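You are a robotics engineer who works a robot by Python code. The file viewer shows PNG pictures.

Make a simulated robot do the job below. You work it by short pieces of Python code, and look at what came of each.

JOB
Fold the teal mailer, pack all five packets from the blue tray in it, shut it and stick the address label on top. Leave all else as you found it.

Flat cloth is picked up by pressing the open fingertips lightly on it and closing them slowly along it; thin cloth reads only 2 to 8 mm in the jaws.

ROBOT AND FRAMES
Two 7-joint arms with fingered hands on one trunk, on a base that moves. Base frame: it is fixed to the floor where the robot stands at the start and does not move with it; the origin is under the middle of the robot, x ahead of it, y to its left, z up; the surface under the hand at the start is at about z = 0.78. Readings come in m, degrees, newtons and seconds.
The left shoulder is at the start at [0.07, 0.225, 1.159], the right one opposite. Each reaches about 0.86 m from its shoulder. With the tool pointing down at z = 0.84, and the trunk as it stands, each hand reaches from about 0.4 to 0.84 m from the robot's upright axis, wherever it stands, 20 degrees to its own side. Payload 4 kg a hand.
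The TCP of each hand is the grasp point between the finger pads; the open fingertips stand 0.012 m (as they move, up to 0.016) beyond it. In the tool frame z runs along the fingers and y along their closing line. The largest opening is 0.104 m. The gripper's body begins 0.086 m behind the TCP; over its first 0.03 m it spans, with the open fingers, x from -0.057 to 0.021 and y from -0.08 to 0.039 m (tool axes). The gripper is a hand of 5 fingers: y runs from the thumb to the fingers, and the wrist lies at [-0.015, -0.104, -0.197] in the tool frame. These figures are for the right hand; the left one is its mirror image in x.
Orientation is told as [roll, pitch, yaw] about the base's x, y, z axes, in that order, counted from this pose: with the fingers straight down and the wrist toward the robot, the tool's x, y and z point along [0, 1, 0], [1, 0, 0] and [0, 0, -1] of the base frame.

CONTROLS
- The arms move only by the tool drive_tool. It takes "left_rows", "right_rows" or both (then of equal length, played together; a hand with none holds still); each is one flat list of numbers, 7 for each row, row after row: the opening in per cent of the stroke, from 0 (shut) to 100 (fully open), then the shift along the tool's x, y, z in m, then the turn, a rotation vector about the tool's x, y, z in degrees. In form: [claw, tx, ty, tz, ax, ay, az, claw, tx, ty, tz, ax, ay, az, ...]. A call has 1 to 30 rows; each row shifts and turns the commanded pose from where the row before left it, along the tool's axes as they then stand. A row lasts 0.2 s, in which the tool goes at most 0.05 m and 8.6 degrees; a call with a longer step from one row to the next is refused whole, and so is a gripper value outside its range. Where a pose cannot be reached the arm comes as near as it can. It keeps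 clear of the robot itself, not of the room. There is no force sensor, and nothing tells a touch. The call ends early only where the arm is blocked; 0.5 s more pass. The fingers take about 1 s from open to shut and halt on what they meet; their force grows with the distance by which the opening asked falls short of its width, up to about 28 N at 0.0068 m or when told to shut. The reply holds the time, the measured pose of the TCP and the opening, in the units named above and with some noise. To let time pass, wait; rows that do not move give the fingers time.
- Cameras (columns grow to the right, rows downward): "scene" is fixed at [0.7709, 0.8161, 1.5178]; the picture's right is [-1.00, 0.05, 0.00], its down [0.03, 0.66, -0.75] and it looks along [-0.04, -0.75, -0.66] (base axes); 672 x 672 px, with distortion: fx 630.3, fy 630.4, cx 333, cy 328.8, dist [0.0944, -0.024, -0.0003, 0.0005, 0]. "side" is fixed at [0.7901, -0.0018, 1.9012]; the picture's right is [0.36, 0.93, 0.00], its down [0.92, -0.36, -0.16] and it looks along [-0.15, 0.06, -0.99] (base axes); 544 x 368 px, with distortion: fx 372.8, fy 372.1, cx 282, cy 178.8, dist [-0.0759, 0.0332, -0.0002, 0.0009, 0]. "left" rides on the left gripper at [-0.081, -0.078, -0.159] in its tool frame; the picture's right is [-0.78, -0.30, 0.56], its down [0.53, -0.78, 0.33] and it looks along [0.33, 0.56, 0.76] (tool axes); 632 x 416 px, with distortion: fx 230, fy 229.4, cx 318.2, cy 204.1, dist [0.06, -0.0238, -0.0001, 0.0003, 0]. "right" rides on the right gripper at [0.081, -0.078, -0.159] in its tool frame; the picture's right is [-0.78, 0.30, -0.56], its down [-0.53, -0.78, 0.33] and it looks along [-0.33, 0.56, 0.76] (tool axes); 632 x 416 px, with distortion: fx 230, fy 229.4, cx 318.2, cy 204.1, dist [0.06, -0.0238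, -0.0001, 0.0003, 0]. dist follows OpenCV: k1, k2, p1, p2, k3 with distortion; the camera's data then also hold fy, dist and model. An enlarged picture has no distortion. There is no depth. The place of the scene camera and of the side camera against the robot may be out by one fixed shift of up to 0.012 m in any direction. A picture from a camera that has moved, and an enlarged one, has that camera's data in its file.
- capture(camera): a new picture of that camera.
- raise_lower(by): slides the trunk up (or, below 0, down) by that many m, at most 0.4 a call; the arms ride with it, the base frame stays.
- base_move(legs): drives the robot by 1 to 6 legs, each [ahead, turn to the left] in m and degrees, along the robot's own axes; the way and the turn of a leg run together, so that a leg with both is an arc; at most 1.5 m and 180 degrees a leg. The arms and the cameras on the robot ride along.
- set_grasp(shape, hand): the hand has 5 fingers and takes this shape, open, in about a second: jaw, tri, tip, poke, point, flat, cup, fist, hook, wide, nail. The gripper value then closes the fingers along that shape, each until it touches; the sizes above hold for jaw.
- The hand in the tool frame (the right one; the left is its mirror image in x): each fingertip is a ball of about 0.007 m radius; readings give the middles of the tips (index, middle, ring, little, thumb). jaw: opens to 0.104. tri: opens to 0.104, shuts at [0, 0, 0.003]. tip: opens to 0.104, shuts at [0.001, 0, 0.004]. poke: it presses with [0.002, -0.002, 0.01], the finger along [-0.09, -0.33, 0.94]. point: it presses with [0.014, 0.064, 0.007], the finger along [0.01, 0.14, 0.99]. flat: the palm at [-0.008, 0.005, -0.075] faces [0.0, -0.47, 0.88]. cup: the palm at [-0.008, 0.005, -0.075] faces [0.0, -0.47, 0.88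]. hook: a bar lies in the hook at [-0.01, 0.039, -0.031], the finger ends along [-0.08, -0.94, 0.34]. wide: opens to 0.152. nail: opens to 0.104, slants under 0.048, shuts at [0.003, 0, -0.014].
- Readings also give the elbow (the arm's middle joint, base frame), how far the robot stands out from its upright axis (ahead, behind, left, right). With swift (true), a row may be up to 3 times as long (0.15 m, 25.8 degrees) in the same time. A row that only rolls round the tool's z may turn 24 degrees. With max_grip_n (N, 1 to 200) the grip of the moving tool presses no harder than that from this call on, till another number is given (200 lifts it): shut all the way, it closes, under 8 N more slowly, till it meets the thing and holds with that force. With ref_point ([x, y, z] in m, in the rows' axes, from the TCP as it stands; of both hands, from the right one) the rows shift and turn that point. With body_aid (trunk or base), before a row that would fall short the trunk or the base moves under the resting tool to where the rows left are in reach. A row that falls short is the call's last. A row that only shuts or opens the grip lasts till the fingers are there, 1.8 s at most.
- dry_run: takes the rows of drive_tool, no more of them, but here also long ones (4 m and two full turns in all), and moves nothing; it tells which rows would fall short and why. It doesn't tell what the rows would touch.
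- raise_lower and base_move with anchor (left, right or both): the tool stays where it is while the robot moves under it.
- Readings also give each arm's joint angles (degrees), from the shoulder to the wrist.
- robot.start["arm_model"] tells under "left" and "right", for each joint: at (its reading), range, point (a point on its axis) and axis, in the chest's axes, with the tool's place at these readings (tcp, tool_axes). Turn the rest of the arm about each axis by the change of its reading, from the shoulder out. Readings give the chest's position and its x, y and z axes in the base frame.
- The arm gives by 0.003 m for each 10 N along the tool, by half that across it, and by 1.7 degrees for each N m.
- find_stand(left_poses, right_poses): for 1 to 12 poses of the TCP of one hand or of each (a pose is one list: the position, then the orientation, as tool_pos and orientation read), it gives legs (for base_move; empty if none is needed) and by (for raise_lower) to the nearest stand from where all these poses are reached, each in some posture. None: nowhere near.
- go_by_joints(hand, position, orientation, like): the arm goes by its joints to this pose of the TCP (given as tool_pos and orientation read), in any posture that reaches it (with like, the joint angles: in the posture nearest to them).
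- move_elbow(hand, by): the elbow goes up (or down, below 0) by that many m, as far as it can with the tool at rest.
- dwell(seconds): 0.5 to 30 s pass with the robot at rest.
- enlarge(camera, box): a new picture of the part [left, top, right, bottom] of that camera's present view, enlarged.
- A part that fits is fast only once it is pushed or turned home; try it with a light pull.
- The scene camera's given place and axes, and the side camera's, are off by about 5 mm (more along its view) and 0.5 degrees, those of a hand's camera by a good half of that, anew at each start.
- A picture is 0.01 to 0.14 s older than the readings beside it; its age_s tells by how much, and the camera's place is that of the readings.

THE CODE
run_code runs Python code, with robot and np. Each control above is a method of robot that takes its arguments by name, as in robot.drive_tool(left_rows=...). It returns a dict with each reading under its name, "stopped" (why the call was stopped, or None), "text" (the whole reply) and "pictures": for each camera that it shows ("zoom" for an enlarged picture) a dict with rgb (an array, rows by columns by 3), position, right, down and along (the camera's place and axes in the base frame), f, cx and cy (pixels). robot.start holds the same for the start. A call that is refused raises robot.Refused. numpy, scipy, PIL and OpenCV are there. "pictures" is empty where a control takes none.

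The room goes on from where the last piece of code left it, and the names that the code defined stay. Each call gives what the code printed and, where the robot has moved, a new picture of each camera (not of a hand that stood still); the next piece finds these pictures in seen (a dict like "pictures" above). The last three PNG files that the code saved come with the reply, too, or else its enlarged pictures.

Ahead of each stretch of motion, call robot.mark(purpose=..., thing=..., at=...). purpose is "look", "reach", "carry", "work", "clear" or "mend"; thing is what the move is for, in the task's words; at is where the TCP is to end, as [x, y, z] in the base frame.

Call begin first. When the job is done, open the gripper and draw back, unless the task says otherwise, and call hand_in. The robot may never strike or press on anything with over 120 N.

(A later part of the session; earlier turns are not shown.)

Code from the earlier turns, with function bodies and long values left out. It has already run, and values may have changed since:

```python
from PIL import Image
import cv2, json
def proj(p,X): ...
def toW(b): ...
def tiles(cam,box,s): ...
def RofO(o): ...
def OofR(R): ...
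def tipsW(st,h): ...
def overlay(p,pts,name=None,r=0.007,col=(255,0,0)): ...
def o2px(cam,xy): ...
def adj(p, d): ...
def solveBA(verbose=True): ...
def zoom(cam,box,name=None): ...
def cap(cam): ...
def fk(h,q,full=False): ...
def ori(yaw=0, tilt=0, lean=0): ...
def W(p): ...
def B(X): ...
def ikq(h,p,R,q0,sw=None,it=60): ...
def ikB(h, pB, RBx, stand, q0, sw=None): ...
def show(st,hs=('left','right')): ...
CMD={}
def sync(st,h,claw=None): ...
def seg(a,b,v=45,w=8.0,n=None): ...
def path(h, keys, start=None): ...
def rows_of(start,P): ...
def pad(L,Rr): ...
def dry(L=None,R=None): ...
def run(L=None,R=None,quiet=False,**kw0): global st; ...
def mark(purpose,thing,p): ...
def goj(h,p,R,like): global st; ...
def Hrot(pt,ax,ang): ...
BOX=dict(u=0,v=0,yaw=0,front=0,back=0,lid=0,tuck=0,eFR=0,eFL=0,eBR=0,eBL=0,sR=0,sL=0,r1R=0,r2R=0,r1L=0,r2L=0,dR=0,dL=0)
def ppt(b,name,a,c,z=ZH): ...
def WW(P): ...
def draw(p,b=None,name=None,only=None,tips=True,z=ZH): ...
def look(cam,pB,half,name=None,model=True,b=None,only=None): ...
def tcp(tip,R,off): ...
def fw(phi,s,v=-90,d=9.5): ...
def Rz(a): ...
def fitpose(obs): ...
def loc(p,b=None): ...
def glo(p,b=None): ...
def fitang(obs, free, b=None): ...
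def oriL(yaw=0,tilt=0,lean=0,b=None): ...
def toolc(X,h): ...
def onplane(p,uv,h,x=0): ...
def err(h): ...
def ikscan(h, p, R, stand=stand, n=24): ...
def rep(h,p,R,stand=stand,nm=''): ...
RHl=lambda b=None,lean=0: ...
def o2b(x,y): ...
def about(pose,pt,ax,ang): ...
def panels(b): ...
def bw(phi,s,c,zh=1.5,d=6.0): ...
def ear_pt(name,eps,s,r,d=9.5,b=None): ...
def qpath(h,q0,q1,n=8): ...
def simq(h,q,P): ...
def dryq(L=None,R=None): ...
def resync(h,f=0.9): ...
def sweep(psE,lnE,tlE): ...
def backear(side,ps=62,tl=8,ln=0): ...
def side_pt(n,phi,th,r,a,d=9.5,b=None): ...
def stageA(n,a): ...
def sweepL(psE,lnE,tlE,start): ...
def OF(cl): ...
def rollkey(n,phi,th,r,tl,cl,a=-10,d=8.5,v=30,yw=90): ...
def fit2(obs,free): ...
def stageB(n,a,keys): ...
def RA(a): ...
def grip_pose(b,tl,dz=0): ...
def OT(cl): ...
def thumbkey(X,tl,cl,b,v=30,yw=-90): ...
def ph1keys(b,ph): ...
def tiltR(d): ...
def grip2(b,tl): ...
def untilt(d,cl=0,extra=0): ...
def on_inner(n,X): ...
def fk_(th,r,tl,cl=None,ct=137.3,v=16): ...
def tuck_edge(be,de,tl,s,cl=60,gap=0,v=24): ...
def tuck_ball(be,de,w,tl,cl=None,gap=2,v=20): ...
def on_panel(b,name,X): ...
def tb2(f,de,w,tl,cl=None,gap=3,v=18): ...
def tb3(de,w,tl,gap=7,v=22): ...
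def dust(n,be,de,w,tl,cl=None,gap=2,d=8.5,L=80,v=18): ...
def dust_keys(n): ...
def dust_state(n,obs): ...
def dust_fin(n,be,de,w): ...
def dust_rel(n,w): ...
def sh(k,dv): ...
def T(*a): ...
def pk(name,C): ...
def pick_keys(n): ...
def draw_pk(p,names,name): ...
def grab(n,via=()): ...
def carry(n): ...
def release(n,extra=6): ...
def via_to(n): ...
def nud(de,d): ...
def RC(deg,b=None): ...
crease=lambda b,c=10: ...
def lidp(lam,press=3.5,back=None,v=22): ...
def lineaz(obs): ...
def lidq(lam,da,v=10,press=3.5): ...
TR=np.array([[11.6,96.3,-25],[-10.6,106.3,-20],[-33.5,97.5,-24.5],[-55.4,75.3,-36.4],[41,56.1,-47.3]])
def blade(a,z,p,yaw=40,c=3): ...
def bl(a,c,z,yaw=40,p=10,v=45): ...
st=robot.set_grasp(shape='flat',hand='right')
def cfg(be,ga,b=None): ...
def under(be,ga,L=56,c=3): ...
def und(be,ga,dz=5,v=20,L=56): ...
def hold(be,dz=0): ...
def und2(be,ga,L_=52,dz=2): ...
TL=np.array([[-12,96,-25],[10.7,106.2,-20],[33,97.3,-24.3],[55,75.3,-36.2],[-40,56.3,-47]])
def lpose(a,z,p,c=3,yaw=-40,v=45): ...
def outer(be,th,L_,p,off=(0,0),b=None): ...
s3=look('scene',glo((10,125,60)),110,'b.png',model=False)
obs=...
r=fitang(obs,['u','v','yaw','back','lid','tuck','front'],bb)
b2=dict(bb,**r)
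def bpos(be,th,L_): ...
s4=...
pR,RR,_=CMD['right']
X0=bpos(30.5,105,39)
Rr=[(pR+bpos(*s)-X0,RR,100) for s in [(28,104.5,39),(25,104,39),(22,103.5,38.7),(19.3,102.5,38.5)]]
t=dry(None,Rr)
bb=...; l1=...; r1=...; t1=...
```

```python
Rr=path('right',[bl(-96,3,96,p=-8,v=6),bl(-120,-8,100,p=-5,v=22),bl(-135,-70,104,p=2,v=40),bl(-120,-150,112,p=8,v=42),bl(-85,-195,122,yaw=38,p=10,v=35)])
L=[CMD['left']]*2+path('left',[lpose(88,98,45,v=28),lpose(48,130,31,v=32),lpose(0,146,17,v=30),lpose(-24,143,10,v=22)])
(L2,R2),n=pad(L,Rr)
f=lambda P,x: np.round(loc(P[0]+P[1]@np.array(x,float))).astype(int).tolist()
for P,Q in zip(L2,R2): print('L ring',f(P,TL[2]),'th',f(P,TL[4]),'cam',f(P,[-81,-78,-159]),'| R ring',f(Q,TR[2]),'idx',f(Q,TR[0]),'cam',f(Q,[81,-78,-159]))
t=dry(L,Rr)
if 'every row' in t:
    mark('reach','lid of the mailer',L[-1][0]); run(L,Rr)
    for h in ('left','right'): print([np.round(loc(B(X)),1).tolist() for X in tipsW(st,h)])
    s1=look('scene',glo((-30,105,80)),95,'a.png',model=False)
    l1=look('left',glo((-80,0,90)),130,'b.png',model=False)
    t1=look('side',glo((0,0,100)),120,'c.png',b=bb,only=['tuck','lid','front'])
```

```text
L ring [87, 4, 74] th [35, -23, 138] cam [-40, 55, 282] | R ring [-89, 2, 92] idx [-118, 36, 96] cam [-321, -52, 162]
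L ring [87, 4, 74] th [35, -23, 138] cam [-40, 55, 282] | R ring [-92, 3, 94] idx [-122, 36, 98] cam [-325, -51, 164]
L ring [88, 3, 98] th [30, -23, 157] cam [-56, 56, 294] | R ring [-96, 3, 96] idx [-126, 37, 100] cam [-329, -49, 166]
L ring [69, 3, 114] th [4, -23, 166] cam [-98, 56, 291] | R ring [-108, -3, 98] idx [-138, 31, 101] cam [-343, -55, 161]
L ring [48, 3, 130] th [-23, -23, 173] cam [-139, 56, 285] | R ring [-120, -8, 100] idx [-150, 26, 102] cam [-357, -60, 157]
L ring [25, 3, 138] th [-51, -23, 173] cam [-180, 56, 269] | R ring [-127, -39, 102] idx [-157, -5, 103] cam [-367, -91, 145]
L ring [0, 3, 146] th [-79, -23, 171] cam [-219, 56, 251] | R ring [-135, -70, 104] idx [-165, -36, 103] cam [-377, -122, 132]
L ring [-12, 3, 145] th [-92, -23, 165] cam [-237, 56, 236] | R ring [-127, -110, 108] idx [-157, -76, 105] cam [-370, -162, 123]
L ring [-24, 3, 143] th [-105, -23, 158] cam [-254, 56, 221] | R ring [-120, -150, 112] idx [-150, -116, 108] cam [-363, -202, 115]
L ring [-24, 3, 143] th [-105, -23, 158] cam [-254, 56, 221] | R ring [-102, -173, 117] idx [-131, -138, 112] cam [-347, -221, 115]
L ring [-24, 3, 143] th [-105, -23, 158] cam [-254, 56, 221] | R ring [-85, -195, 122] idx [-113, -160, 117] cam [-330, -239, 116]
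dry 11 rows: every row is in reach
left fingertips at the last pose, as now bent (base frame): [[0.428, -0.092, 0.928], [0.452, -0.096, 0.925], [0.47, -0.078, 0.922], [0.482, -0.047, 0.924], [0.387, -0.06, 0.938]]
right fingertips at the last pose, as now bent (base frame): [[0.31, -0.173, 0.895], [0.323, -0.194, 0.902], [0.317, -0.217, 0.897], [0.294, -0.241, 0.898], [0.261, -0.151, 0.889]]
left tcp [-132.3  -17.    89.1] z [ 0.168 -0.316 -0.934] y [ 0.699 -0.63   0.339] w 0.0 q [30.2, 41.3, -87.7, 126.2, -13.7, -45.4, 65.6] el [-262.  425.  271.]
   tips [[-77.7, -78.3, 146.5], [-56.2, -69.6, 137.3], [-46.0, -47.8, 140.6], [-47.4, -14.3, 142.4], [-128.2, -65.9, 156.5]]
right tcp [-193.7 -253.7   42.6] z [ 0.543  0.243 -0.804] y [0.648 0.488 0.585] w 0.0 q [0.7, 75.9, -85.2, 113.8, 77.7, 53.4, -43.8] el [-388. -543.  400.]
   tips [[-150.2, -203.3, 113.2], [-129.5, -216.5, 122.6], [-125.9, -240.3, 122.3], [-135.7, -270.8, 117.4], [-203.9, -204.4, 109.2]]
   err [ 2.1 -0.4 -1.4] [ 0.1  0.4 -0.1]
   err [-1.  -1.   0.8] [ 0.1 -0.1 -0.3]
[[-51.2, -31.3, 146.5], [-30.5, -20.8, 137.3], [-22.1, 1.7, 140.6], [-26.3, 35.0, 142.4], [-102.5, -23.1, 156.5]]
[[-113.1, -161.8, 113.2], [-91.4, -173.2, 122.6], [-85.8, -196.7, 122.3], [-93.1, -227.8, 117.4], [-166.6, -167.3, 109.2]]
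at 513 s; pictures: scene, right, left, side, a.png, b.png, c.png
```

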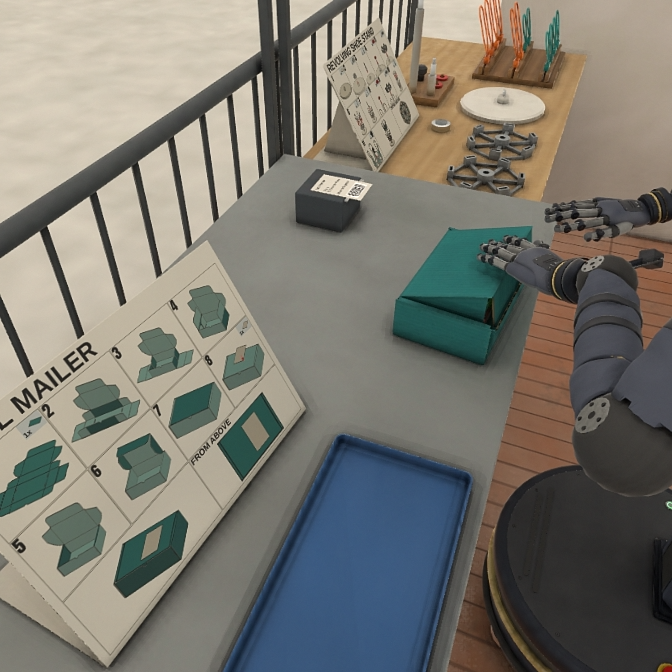

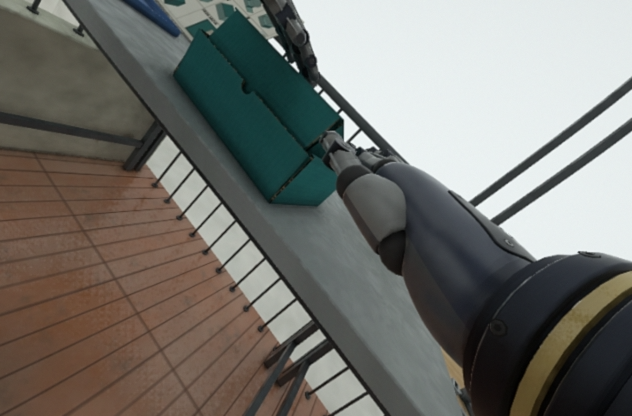

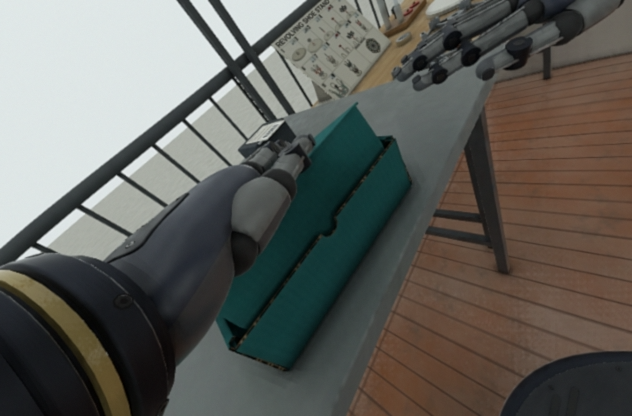

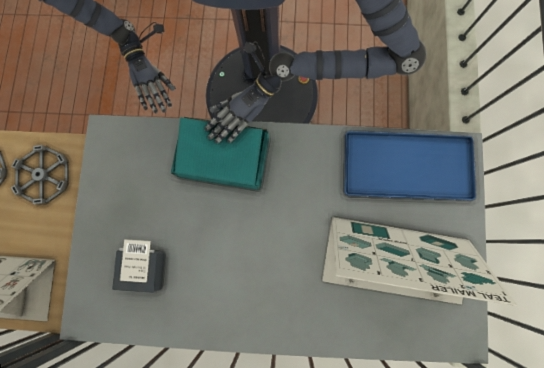

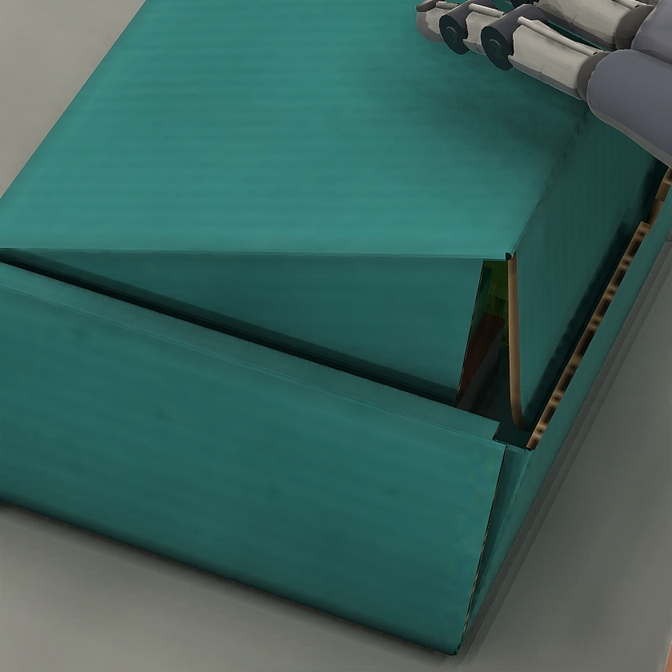

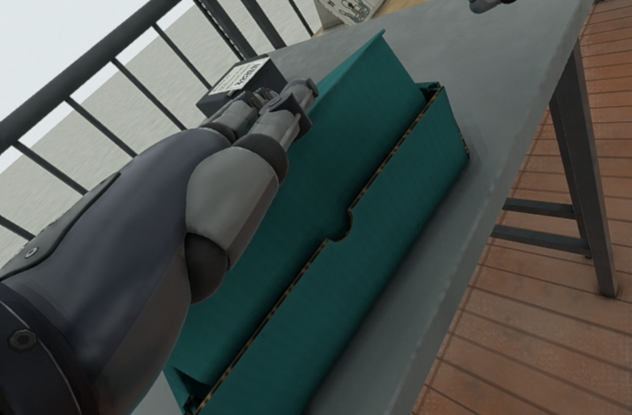

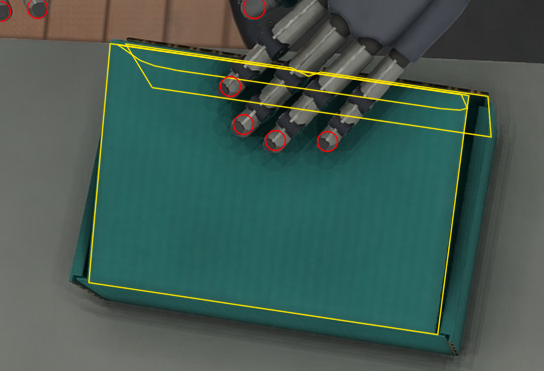

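```python
L=path('left',[lpose(-25,132,10,v=12),lpose(-30,112,10,v=20),lpose(-33,94,10,v=18),lpose(-33.5,86,10,v=8),lpose(-33.5,82.5,10,v=4)])
t=dry(L)
if 'every row' in t:
    mark('work','lid of the mailer',L[-1][0]); run(L)
    print([np.round(loc(B(X)),1).tolist() for X in tipsW(st,'left')])
    s1=look('scene',glo((-30,105,70)),95,'a.png',model=False)
    r1=look('right',glo((-60,-60,60)),110,'b.png',model=False)
    t1=look('side',glo((0,0,80)),110,'c.png',model=False)
```

```text
dry 8 rows: every row is in reach
left fingertips at the last pose, as now bent (base frame): [[0.419, -0.088, 0.867], [0.443, -0.09, 0.858], [0.462, -0.073, 0.862], [0.474, -0.042, 0.863], [0.379, -0.056, 0.878]]
left tcp [-141.3  -17.4   29.1] z [ 0.177 -0.32  -0.931] y [ 0.695 -0.628  0.349] w 0.0 q [23.5, 39.3, -87.5, 116.2, -25.0, -37.9, 71.3] el [-286.  419.  250.]
   tips [[-87.3, -78.5, 87.3], [-63.6, -70.6, 84.4], [-55.3, -48.3, 83.6], [-56.6, -14.6, 84.6], [-137.8, -66.0, 96.7]]
   err [ 2.6 -1.7 -0.9] [-0.1 -0.2 -0.2]
[[-60.7, -32.2, 87.3], [-37.7, -22.4, 84.4], [-31.3, 0.5, 83.6], [-35.5, 34.0, 84.6], [-112.1, -24.0, 96.7]]
at 515 s; pictures: scene, left, side, a.png, b.png, c.png
```

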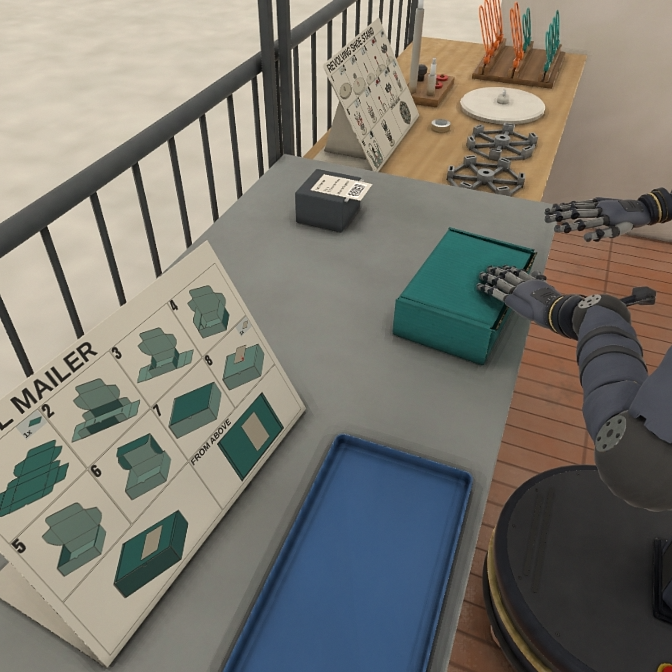

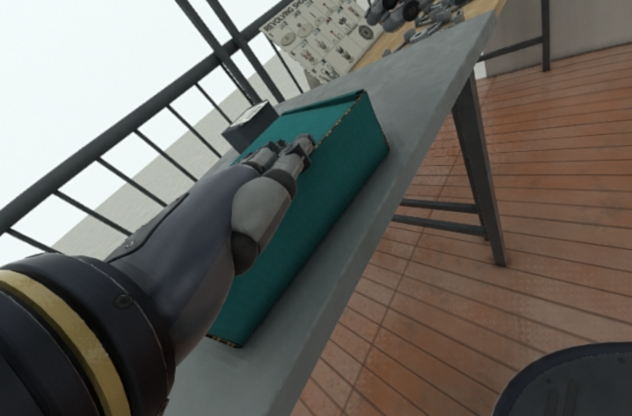

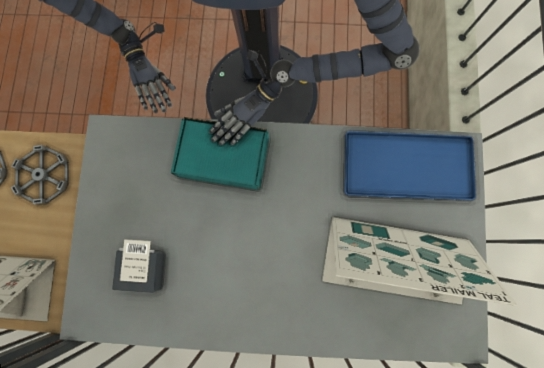

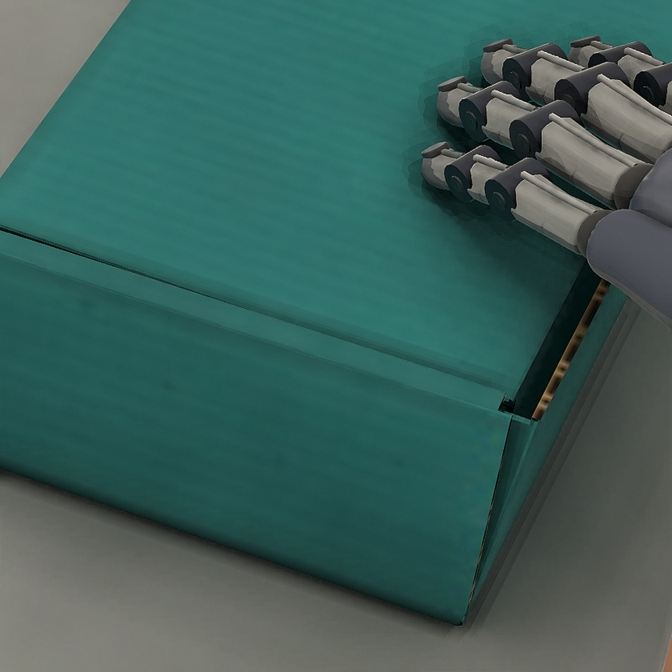

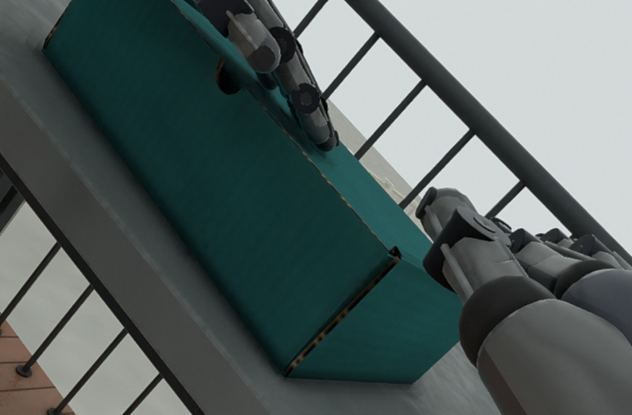

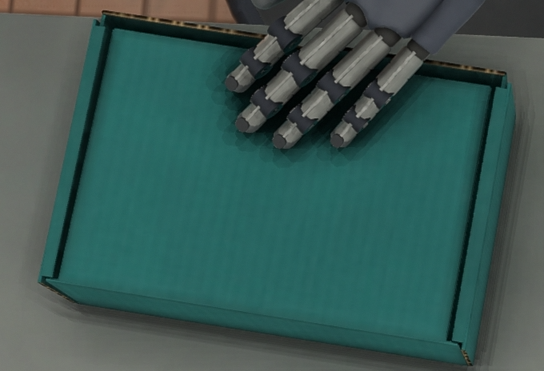

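```python
L=path('left',[lpose(-33.5,96,10,v=8),lpose(-25,125,14,c=20,v=22),lpose(10,150,22,c=75,yaw=-48,v=40)])
t=dry(L)
if 'every row' in t:
    mark('clear','lid of the mailer',L[-1][0]); run(L)
    s1=look('scene',glo((0,105,60)),110,'a.png',model=False)
    r1=look('right',glo((-60,-20,60)),130,'b.png',model=False)
    t1=look('side',glo((0,0,80)),110,'c.png',model=False)
```

```text
dry 7 rows: every row is in reach
left fingertips at the last pose, as now bent (base frame): [[0.493, -0.042, 0.943], [0.516, -0.048, 0.935], [0.535, -0.033, 0.931], [0.552, -0.004, 0.931], [0.46, -0.006, 0.963]]
left tcp [-94.5  60.7 115.2] z [-0.062 -0.345 -0.937] y [ 0.666 -0.714  0.218] w 0.0 q [58.1, 56.4, -101.5, 123.8, 24.3, -21.3, 54.4] el [-229.  488.  392.]
   tips [[-38.0, -6.7, 163.0], [-15.5, -2.0, 153.8], [-4.4, 20.1, 149.2], [-0.6, 52.6, 152.1], [-83.4, 12.4, 182.2]]
   err [ 4.5 -2.7 -0.4] [-0.  -0.4 -0. ]
at 517 s; pictures: scene, left, side, a.png, b.png, c.png
```

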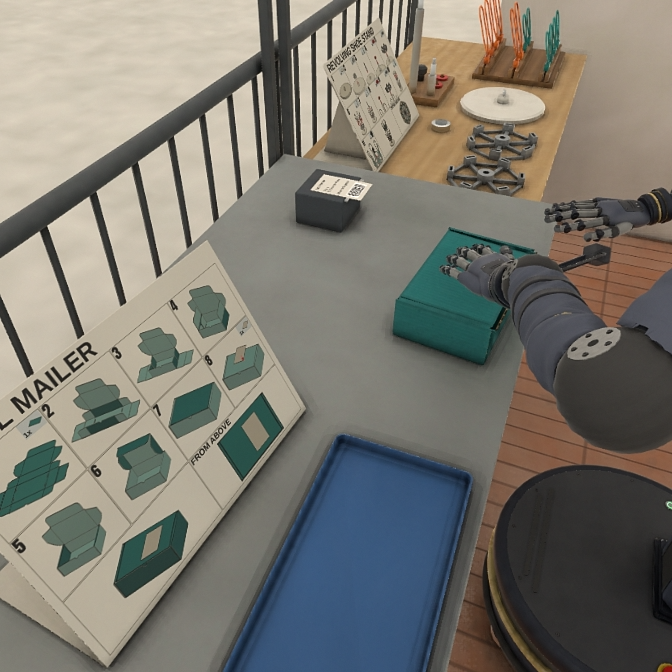

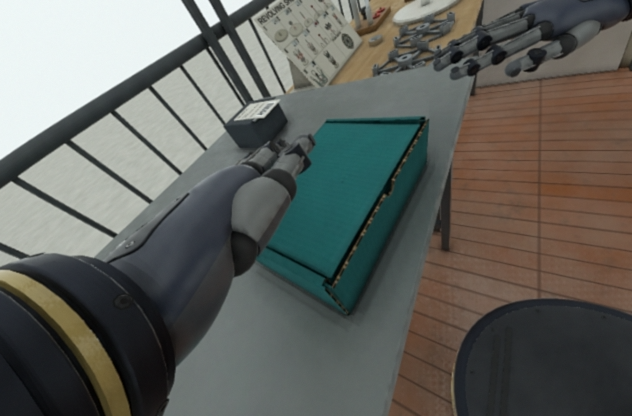

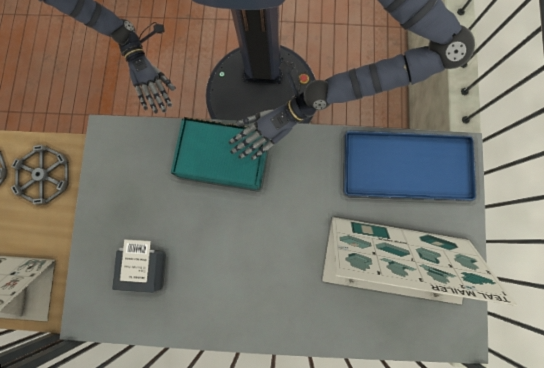

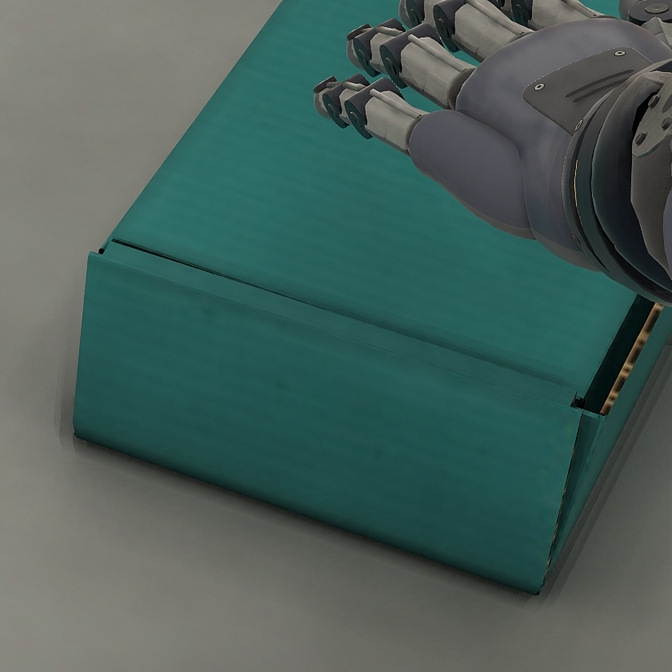

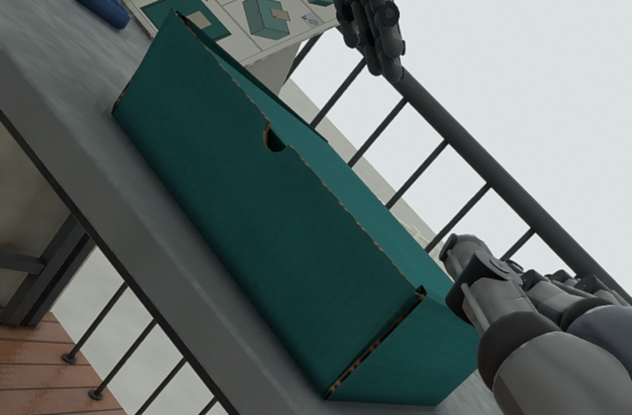

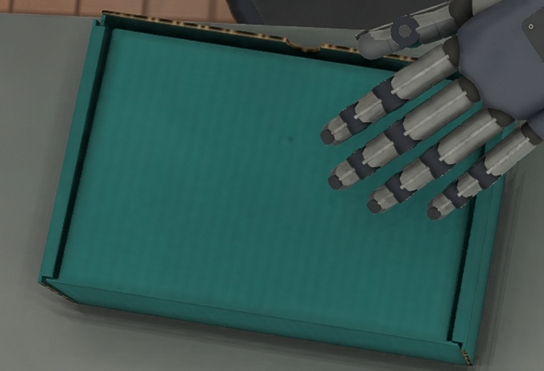

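```python
l1=look('left',glo((-80,110,50)),70,'a.png',model=False)
obs=[(s1,(112,240),'lid',160,118,0),(t1,(112,29),'lid',319,-118,0),(t1,(59,277),'lid',160,-118,0),(t1,(449,341),'lid',160,118,0),(s1,(75,435),'back',80,127,0),(s1,(538,594),'front',-80,127,0),
     (s1,(603,414),'front',-159.5,125.5,3),(t1,(103,11),'front',-159.5,-125.5,0),(r1,(171,11),'front',-159.5,125.5,0),(r1,(112,112),'front',-80,125.5,0),(r1,(421,291),'front',-159.5,-125.5,0),(r1,(326,398),'front',-80,-125.5,0)]
r=fitang(obs,['u','v','yaw','back','lid','front'],dict(BOX,lid=89,tuck=92)); BOX.update(r,tuck=92)
draw(s1,BOX,'b.png',only=['front','lid','back','sL']); draw(r1,BOX,'c.png',only=['front','lid','sR'])
print('lid corners',[np.round(loc(ppt(BOX,'lid',a,0,0)),1) for a in (160,240,319)])
```

```text
{'u': np.float64(-26.4), 'v': np.float64(-51.4), 'yaw': np.float64(-4.8), 'back': np.float64(92.3), 'lid': np.float64(89.5), 'front': np.float64(84.6)} res mm [ 1.1  0.  -0.2  0.2 -0.3  1.9 -0.2 -1.2 -0.4  0.8  1.4  0.6 -1.1 -0.1 -0.8  0.1  0.5 -1.3  0.6  3.8 -2.  -0.4 -2.2 -0.6]
lid corners [array([78.3,  0. , 81.4]), array([-1.6, -0. , 79. ]), array([-80.6,  -0. ,  76.6])]
at 517 s; pictures: a.png, b.png, c.png
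```

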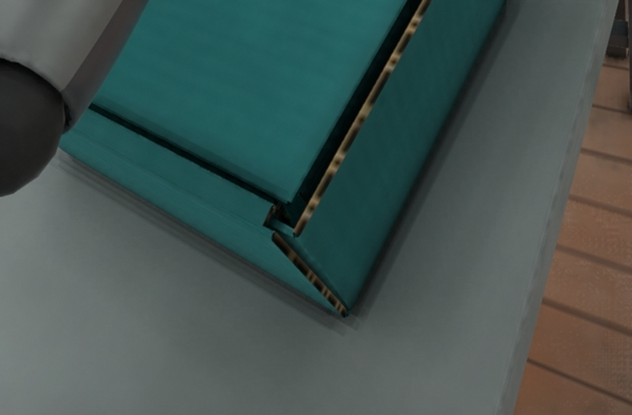

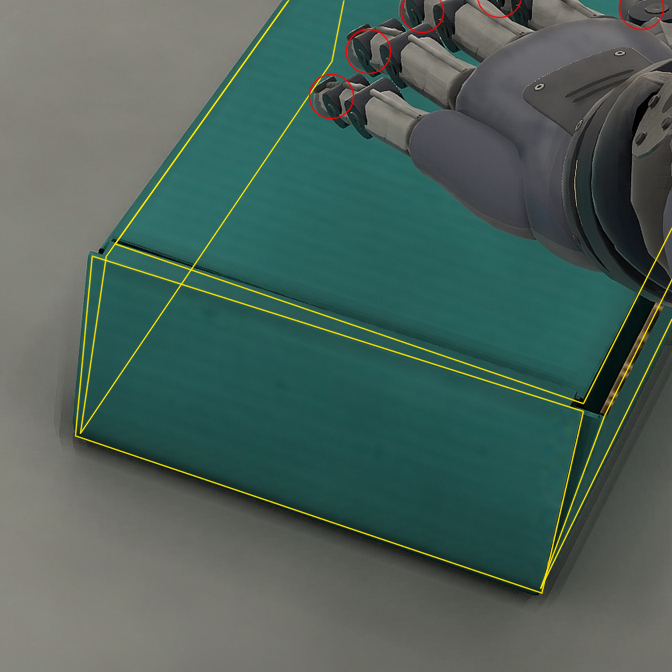

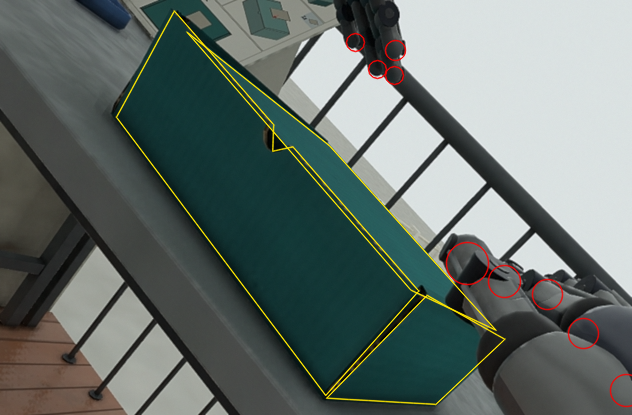

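```python
LC=np.array([[243.8,-301.2,76],[242.5,-225.3,76],[356.3,-223,76],[357.6,-299.5,76]])
def drawpts(p,pts,name,closed=True):
    im=np.asarray(p['rgb']).astype(np.uint8).copy(); uv=proj(p,WW(pts))
    for u in uv: cv2.circle(im,(int(u[0]*8),int(u[1]*8)),24,(255,0,0),1,cv2.LINE_AA,3)
    Image.fromarray(im).save(name)
s5=look('scene',(300,-262,55),85,None); drawpts(s5,LC,'a.png')
t5=look('side',(300,-262,76),80,None); drawpts(t5,LC,'b.png')
l5=look('left',(300,-262,50),85,None); drawpts(l5,LC,'c.png')
for yaw in (10,15,20):
    for tl in (60,65):
        o=ikscan('right',np.array([253,-263,77.]),ori(yaw,tl,0)); print(yaw,tl,[(round(m),np.round(q).astype(int).tolist(),np.round(e).astype(int).tolist()) for m,q,e in o[:2]])
```

```text
10 60 [(56, [24, 33, -30, 77, 70, 14, -31], [-262, -395, 126]), (53, [22, 30, -25, 77, 58, 10, -23], [-267, -380, 115])]
10 65 [(59, [28, 36, -42, 73, 70, 26, -24], [-250, -410, 144]), (58, [27, 35, -40, 73, 68, 25, -23], [-252, -405, 139])]
15 60 [(64, [33, 41, -49, 74, 72, 22, -19], [-242, -432, 169]), (64, [32, 41, -48, 74, 70, 21, -18], [-243, -431, 167])]
15 65 [(64, [35, 41, -55, 71, 70, 31, -14], [-233, -431, 174]), (64, [34, 41, -54, 71, 68, 30, -13], [-235, -429, 171])]
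20 60 [(69, [49, 47, -77, 71, 78, 33, -9], [-210, -454, 225]), (69, [42, 46, -64, 71, 69, 28, -6], [-223, -448, 203])]
20 65 [(65, [40, 43, -63, 67, 63, 34, -2], [-222, -439, 192]), (65, [38, 43, -60, 67, 60, 33, 0], [-226, -436, 186])]
at 517 s; pictures: a.png, b.png, c.png
```

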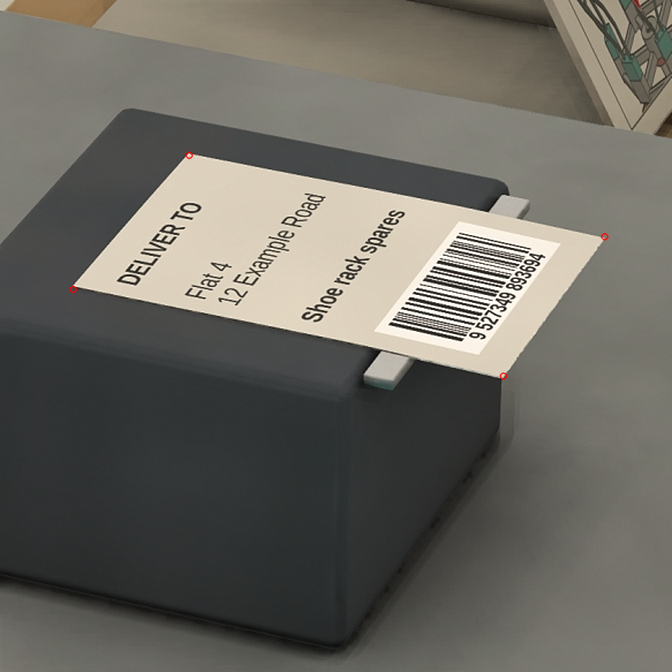

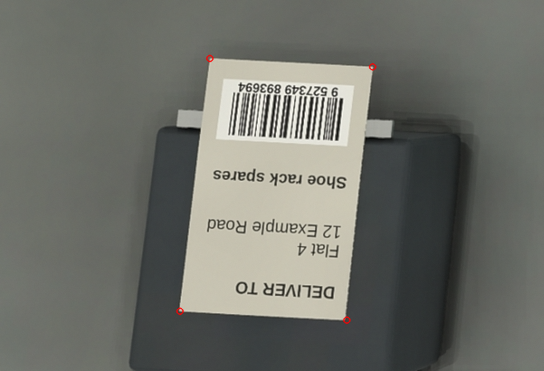

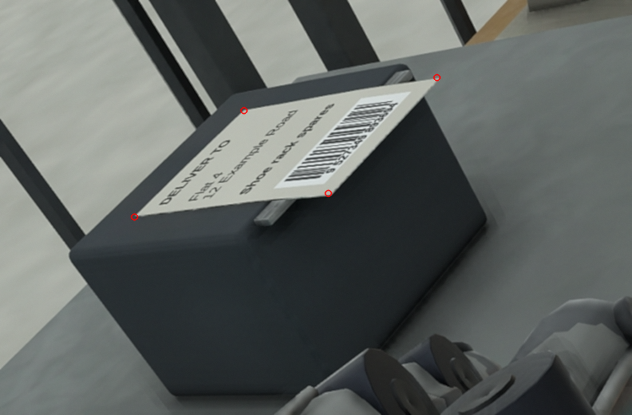

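```python
RG=ori(18,65,0); MID=np.array([257,-263,76.]); PG=tcp(MID,RG,(0,0,3.5)); hd=Rz(18)@np.array([1.,0,0])
PPre=PG-hd*32+[0,0,2]
keys=[((-165,-280,85),ori(31,44,0),70),((-40,-300,120),ori(25,55,0),45),((110,-300,112),ori(20,63,0),32),(PG-hd*70+[0,0,10],RG,30,40),(PPre,RG,30,22)]
Rr=path('right',keys,start=(CMD['right'][0],CMD['right'][1],100.))
for (qq,e,m),Q in zip(simq('right',np.array(st['right_joint angles']),Rr),Rr):
    g=lambda x: np.round(Q[0]+Q[1]@np.array(x,float)).astype(int).tolist()
    print(g([0,0,0]),'th',g([0,-8-0.52*Q[2],3]),'cam',g([81,-78,-159]),'wr',g([-15,-104,-197]),round(m),round(e,4))
t=dry(None,Rr)
if 'every row' in t:
    mark('reach','address label',PG)
    st=robot.set_grasp(shape='tri',hand='right'); CMD['right']=(CMD['right'][0],CMD['right'][1],100.)
    run(None,Rr); print(st['right_fingertips'])
    r5=look('right',(250,-263,76),60,None); im=draw(r5,only=['none']); r5b=dict(r5,rgb=im); drawpts(r5b,LC,'a.png')
    s5=look('scene',(250,-262,70),70,None); im=draw(s5,only=['none']); drawpts(dict(s5,rgb=im),LC,'b.png')
```

```text
[-179, -266, 63] th [-210, -288, 28] cam [-361, -280, 131] wr [-349, -384, 148] 31 0.0
[-165, -280, 85] th [-191, -295, 52] cam [-349, -296, 145] wr [-339, -402, 154] 32 0.0
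[-123, -287, 97] th [-145, -299, 65] cam [-311, -298, 146] wr [-305, -404, 152] 34 0.0
[-82, -293, 108] th [-99, -302, 79] cam [-273, -300, 147] wr [-270, -406, 150] 37 0.0
[-40, -300, 120] th [-54, -307, 93] cam [-233, -301, 147] wr [-234, -407, 148] 40 0.0
[-2, -300, 118] th [-15, -306, 91] cam [-196, -297, 139] wr [-200, -403, 138] 45 0.0
[35, -300, 116] th [24, -305, 90] cam [-159, -293, 131] wr [-165, -399, 128] 51 0.0
[72, -300, 114] th [63, -304, 90] cam [-122, -289, 123] wr [-130, -395, 119] 57 0.0
[110, -300, 112] th [102, -303, 89] cam [-84, -284, 115] wr [-94, -390, 109] 63 0.0
[136, -295, 104] th [128, -298, 81] cam [-58, -277, 104] wr [-69, -383, 98] 63 0.0
[162, -290, 96] th [154, -293, 73] cam [-32, -270, 94] wr [-44, -376, 87] 63 0.0
[187, -286, 87] th [181, -288, 65] cam [-6, -263, 84] wr [-20, -369, 76] 55 0.0
[205, -280, 83] th [199, -282, 61] cam [12, -257, 80] wr [-1, -363, 72] 49 0.0
[224, -274, 79] th [217, -276, 57] cam [30, -252, 76] wr [17, -357, 68] 42 0.0
dry 14 rows: every row is in reach
right fingertips at the last pose, as now bent (base frame): [[0.638, -0.39, 0.956], [0.641, -0.413, 0.966], [0.631, -0.433, 0.961], [0.609, -0.453, 0.943], [0.602, -0.356, 0.932]]
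right tcp [ 223.1 -276.9   79.5] z [ 0.865  0.277 -0.419] y [0.398 0.132 0.908] w 0.0302 q [37.9, 34.2, -75.2, 45.2, 63.3, 53.1, 4.2] el [-213. -396.  278.]
   tips [[232.7, -264.4, 97.5], [238.9, -281.7, 99.1], [180.4, -317.6, 97.1], [176.5, -329.1, 97.9], [216.3, -280.0, 57.7]]
   err [-0.4 -3.   0. ] [-0.1 -0.3 -0.2]
[[0.0088, 0.0218, 0.0042], [-0.0095, 0.0234, 0.0041], [-0.0258, -0.0064, -0.0556], [-0.0355, -0.0088, -0.0625], [-0.0008, -0.0229, 0.0024]]
at 522 s; pictures: scene, right, side, a.png, b.png
```

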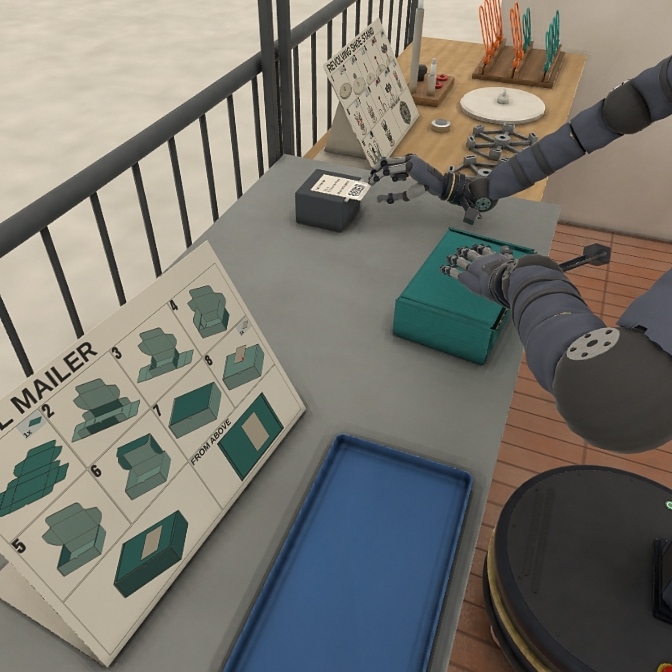

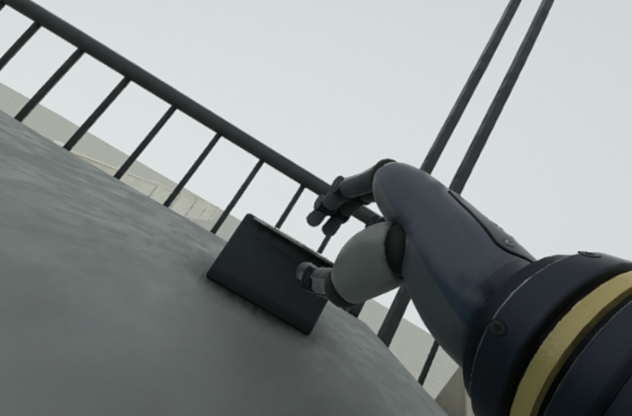

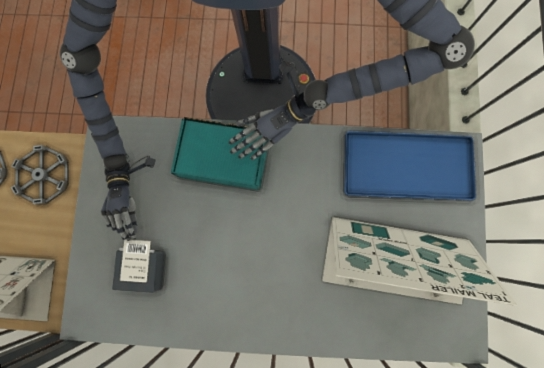

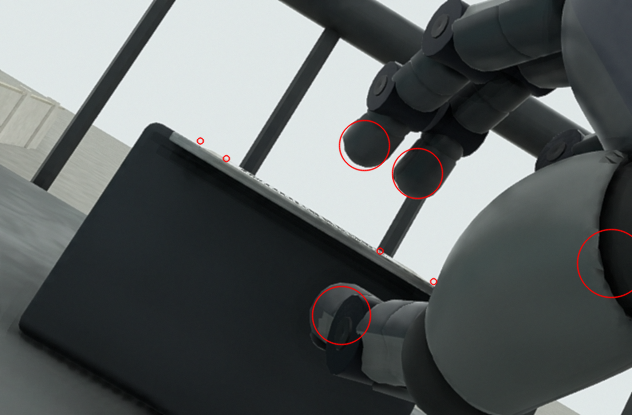

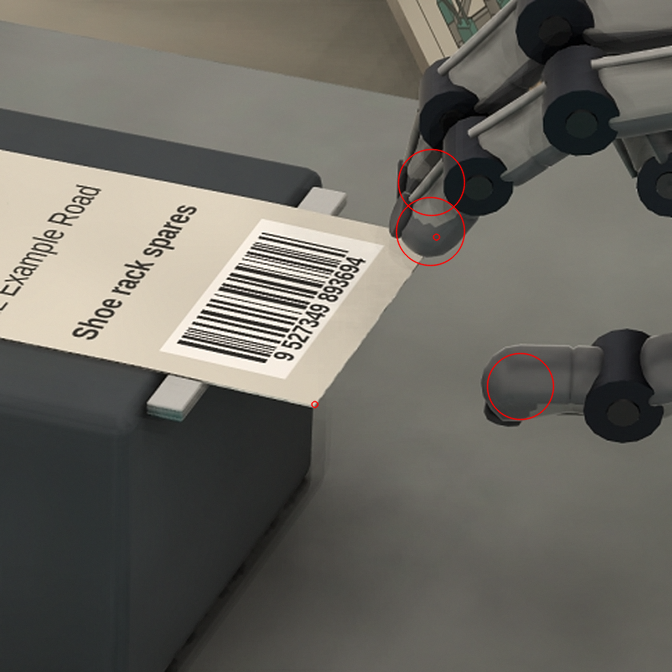

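```python
MID=np.array([257.5,-260.3,74.3]); PG=tcp(MID,RG,(0,0,3.5))
Rr=path('right',[(PG-hd*12,RG,24,21),(PG,RG,18,12)])+[(PG,RG,0)]
t=dry(None,Rr)
if 'every row' in t:
    mark('reach','address label',PG); run(None,Rr,max_grip_n=8); print(st['right_fingertips'])
    r5=look('right',(250,-263,76),50,'a.png',model=False)
    s5=look('scene',(280,-262,70),80,None); im=draw(s5,only=['none']); drawpts(dict(s5,rgb=im),LC,'b.png')
```

```text
dry 4 rows: every row is in reach
right fingertips at the last pose, as now bent (base frame): [[0.663, -0.393, 0.876], [0.661, -0.411, 0.877], [0.594, -0.418, 0.875], [0.586, -0.428, 0.877], [0.642, -0.4, 0.836]]
right tcp [ 254.2 -265.1   76.9] z [ 0.865  0.277 -0.419] y [0.398 0.132 0.908] w 0.0 q [42.0, 26.0, -76.9, 31.1, 60.1, 54.5, 10.7] el [-184. -351.  276.]
   tips [[258.2, -254.0, 82.8], [263.0, -271.0, 81.3], [209.5, -306.1, 95.1], [206.6, -318.3, 96.3], [255.4, -264.7, 71.7]]
   err [-0.3 -3.8  1.1] [-0.1 -0.3 -0.2]
[[0.0093, 0.0084, 0.0041], [-0.0083, 0.0067, 0.0042], [-0.0254, -0.0067, -0.0576], [-0.0361, -0.0084, -0.064], [0.0, -0.0042, 0.0034]]
at 524 s; pictures: scene, right, side, a.png, b.png
```

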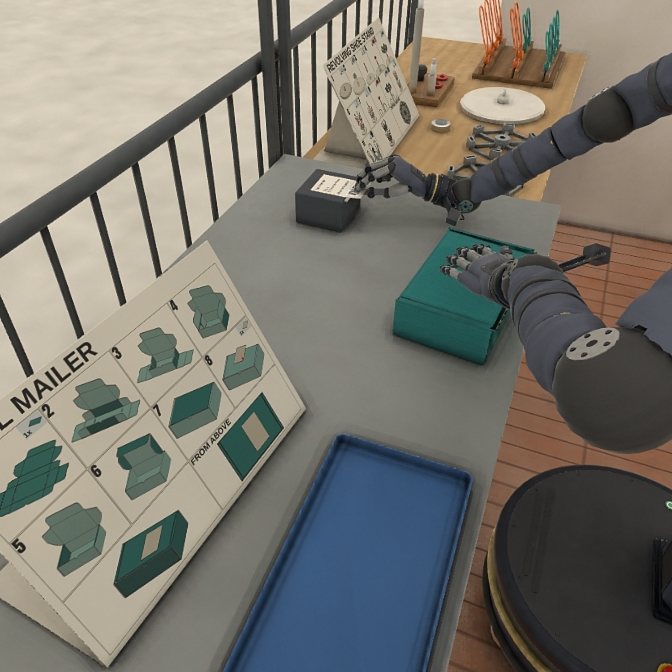

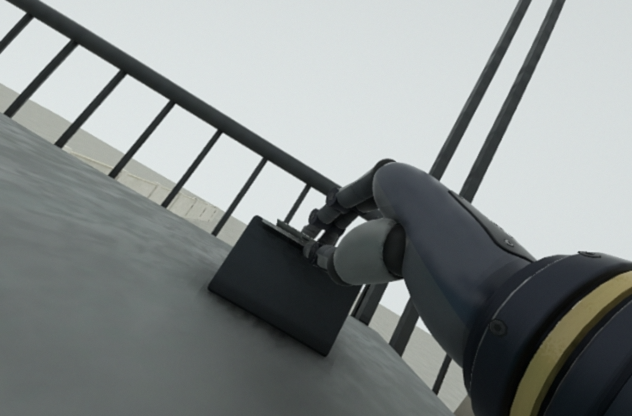

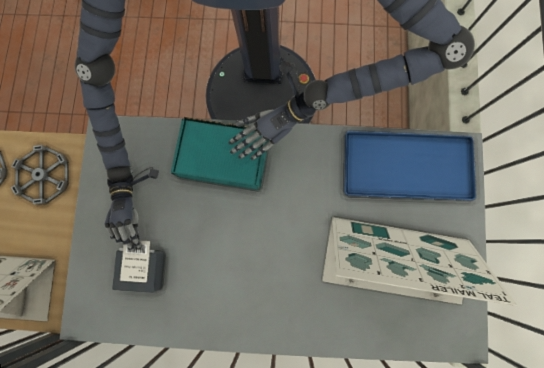

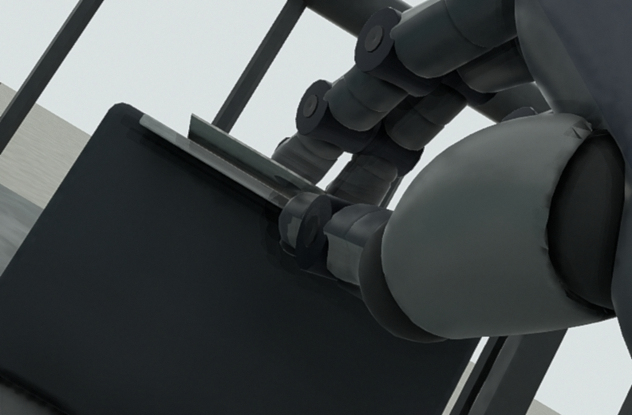

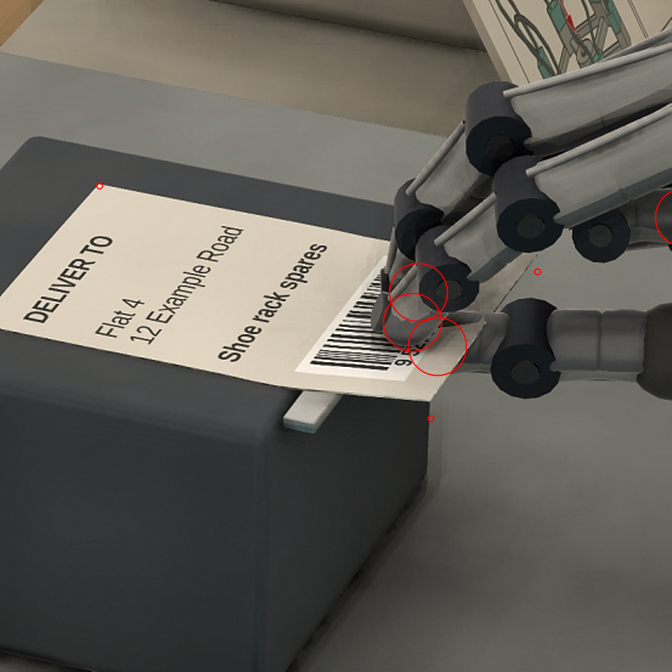

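```python
Rr=path('right',[(PG+[2,0,10],RG,0,10),(PG+[6,0,26],RG,0,16),(PG+[11,0,46],RG,0,20),(PG+[13,0,64],RG,0,18)])
t=dry(None,Rr)
if 'every row' in t:
    mark('carry','address label',Rr[-1][0]); run(None,Rr); print(st['right_fingertips'])
    r5=look('right',(280,-263,100),70,'a.png',model=False)
    s5=look('scene',(295,-262,90),95,None); drawpts(s5,LC,'b.png')
    l5=look('left',(300,-262,90),95,'c.png',model=False)
```

```text
dry 8 rows: every row is in reach
right fingertips at the last pose, as now bent (base frame): [[0.669, -0.398, 0.928], [0.666, -0.414, 0.927], [0.604, -0.423, 0.94], [0.595, -0.433, 0.942], [0.662, -0.406, 0.917]]
right tcp [ 267.  -265.5  141.3] z [ 0.865  0.272 -0.423] y [0.402 0.131 0.906] w 0.0 q [44.1, 36.0, -74.0, 51.2, 66.0, 44.3, 1.4] el [-194. -401.  304.]
   tips [[271.1, -256.4, 145.9], [276.3, -272.2, 144.6], [216.1, -308.5, 165.7], [214.5, -320.2, 167.1], [268.0, -266.3, 136.7]]
   err [-0.4 -4.2  1.5] [-0.2 -0.1 -0.4]
[[0.0075, 0.007, 0.004], [-0.0092, 0.0058, 0.0048], [-0.0257, -0.004, -0.066], [-0.0364, -0.0049, -0.0712], [-0.001, -0.0039, 0.0026]]
at 526 s; pictures: scene, right, side, a.png, b.png, c.png
```

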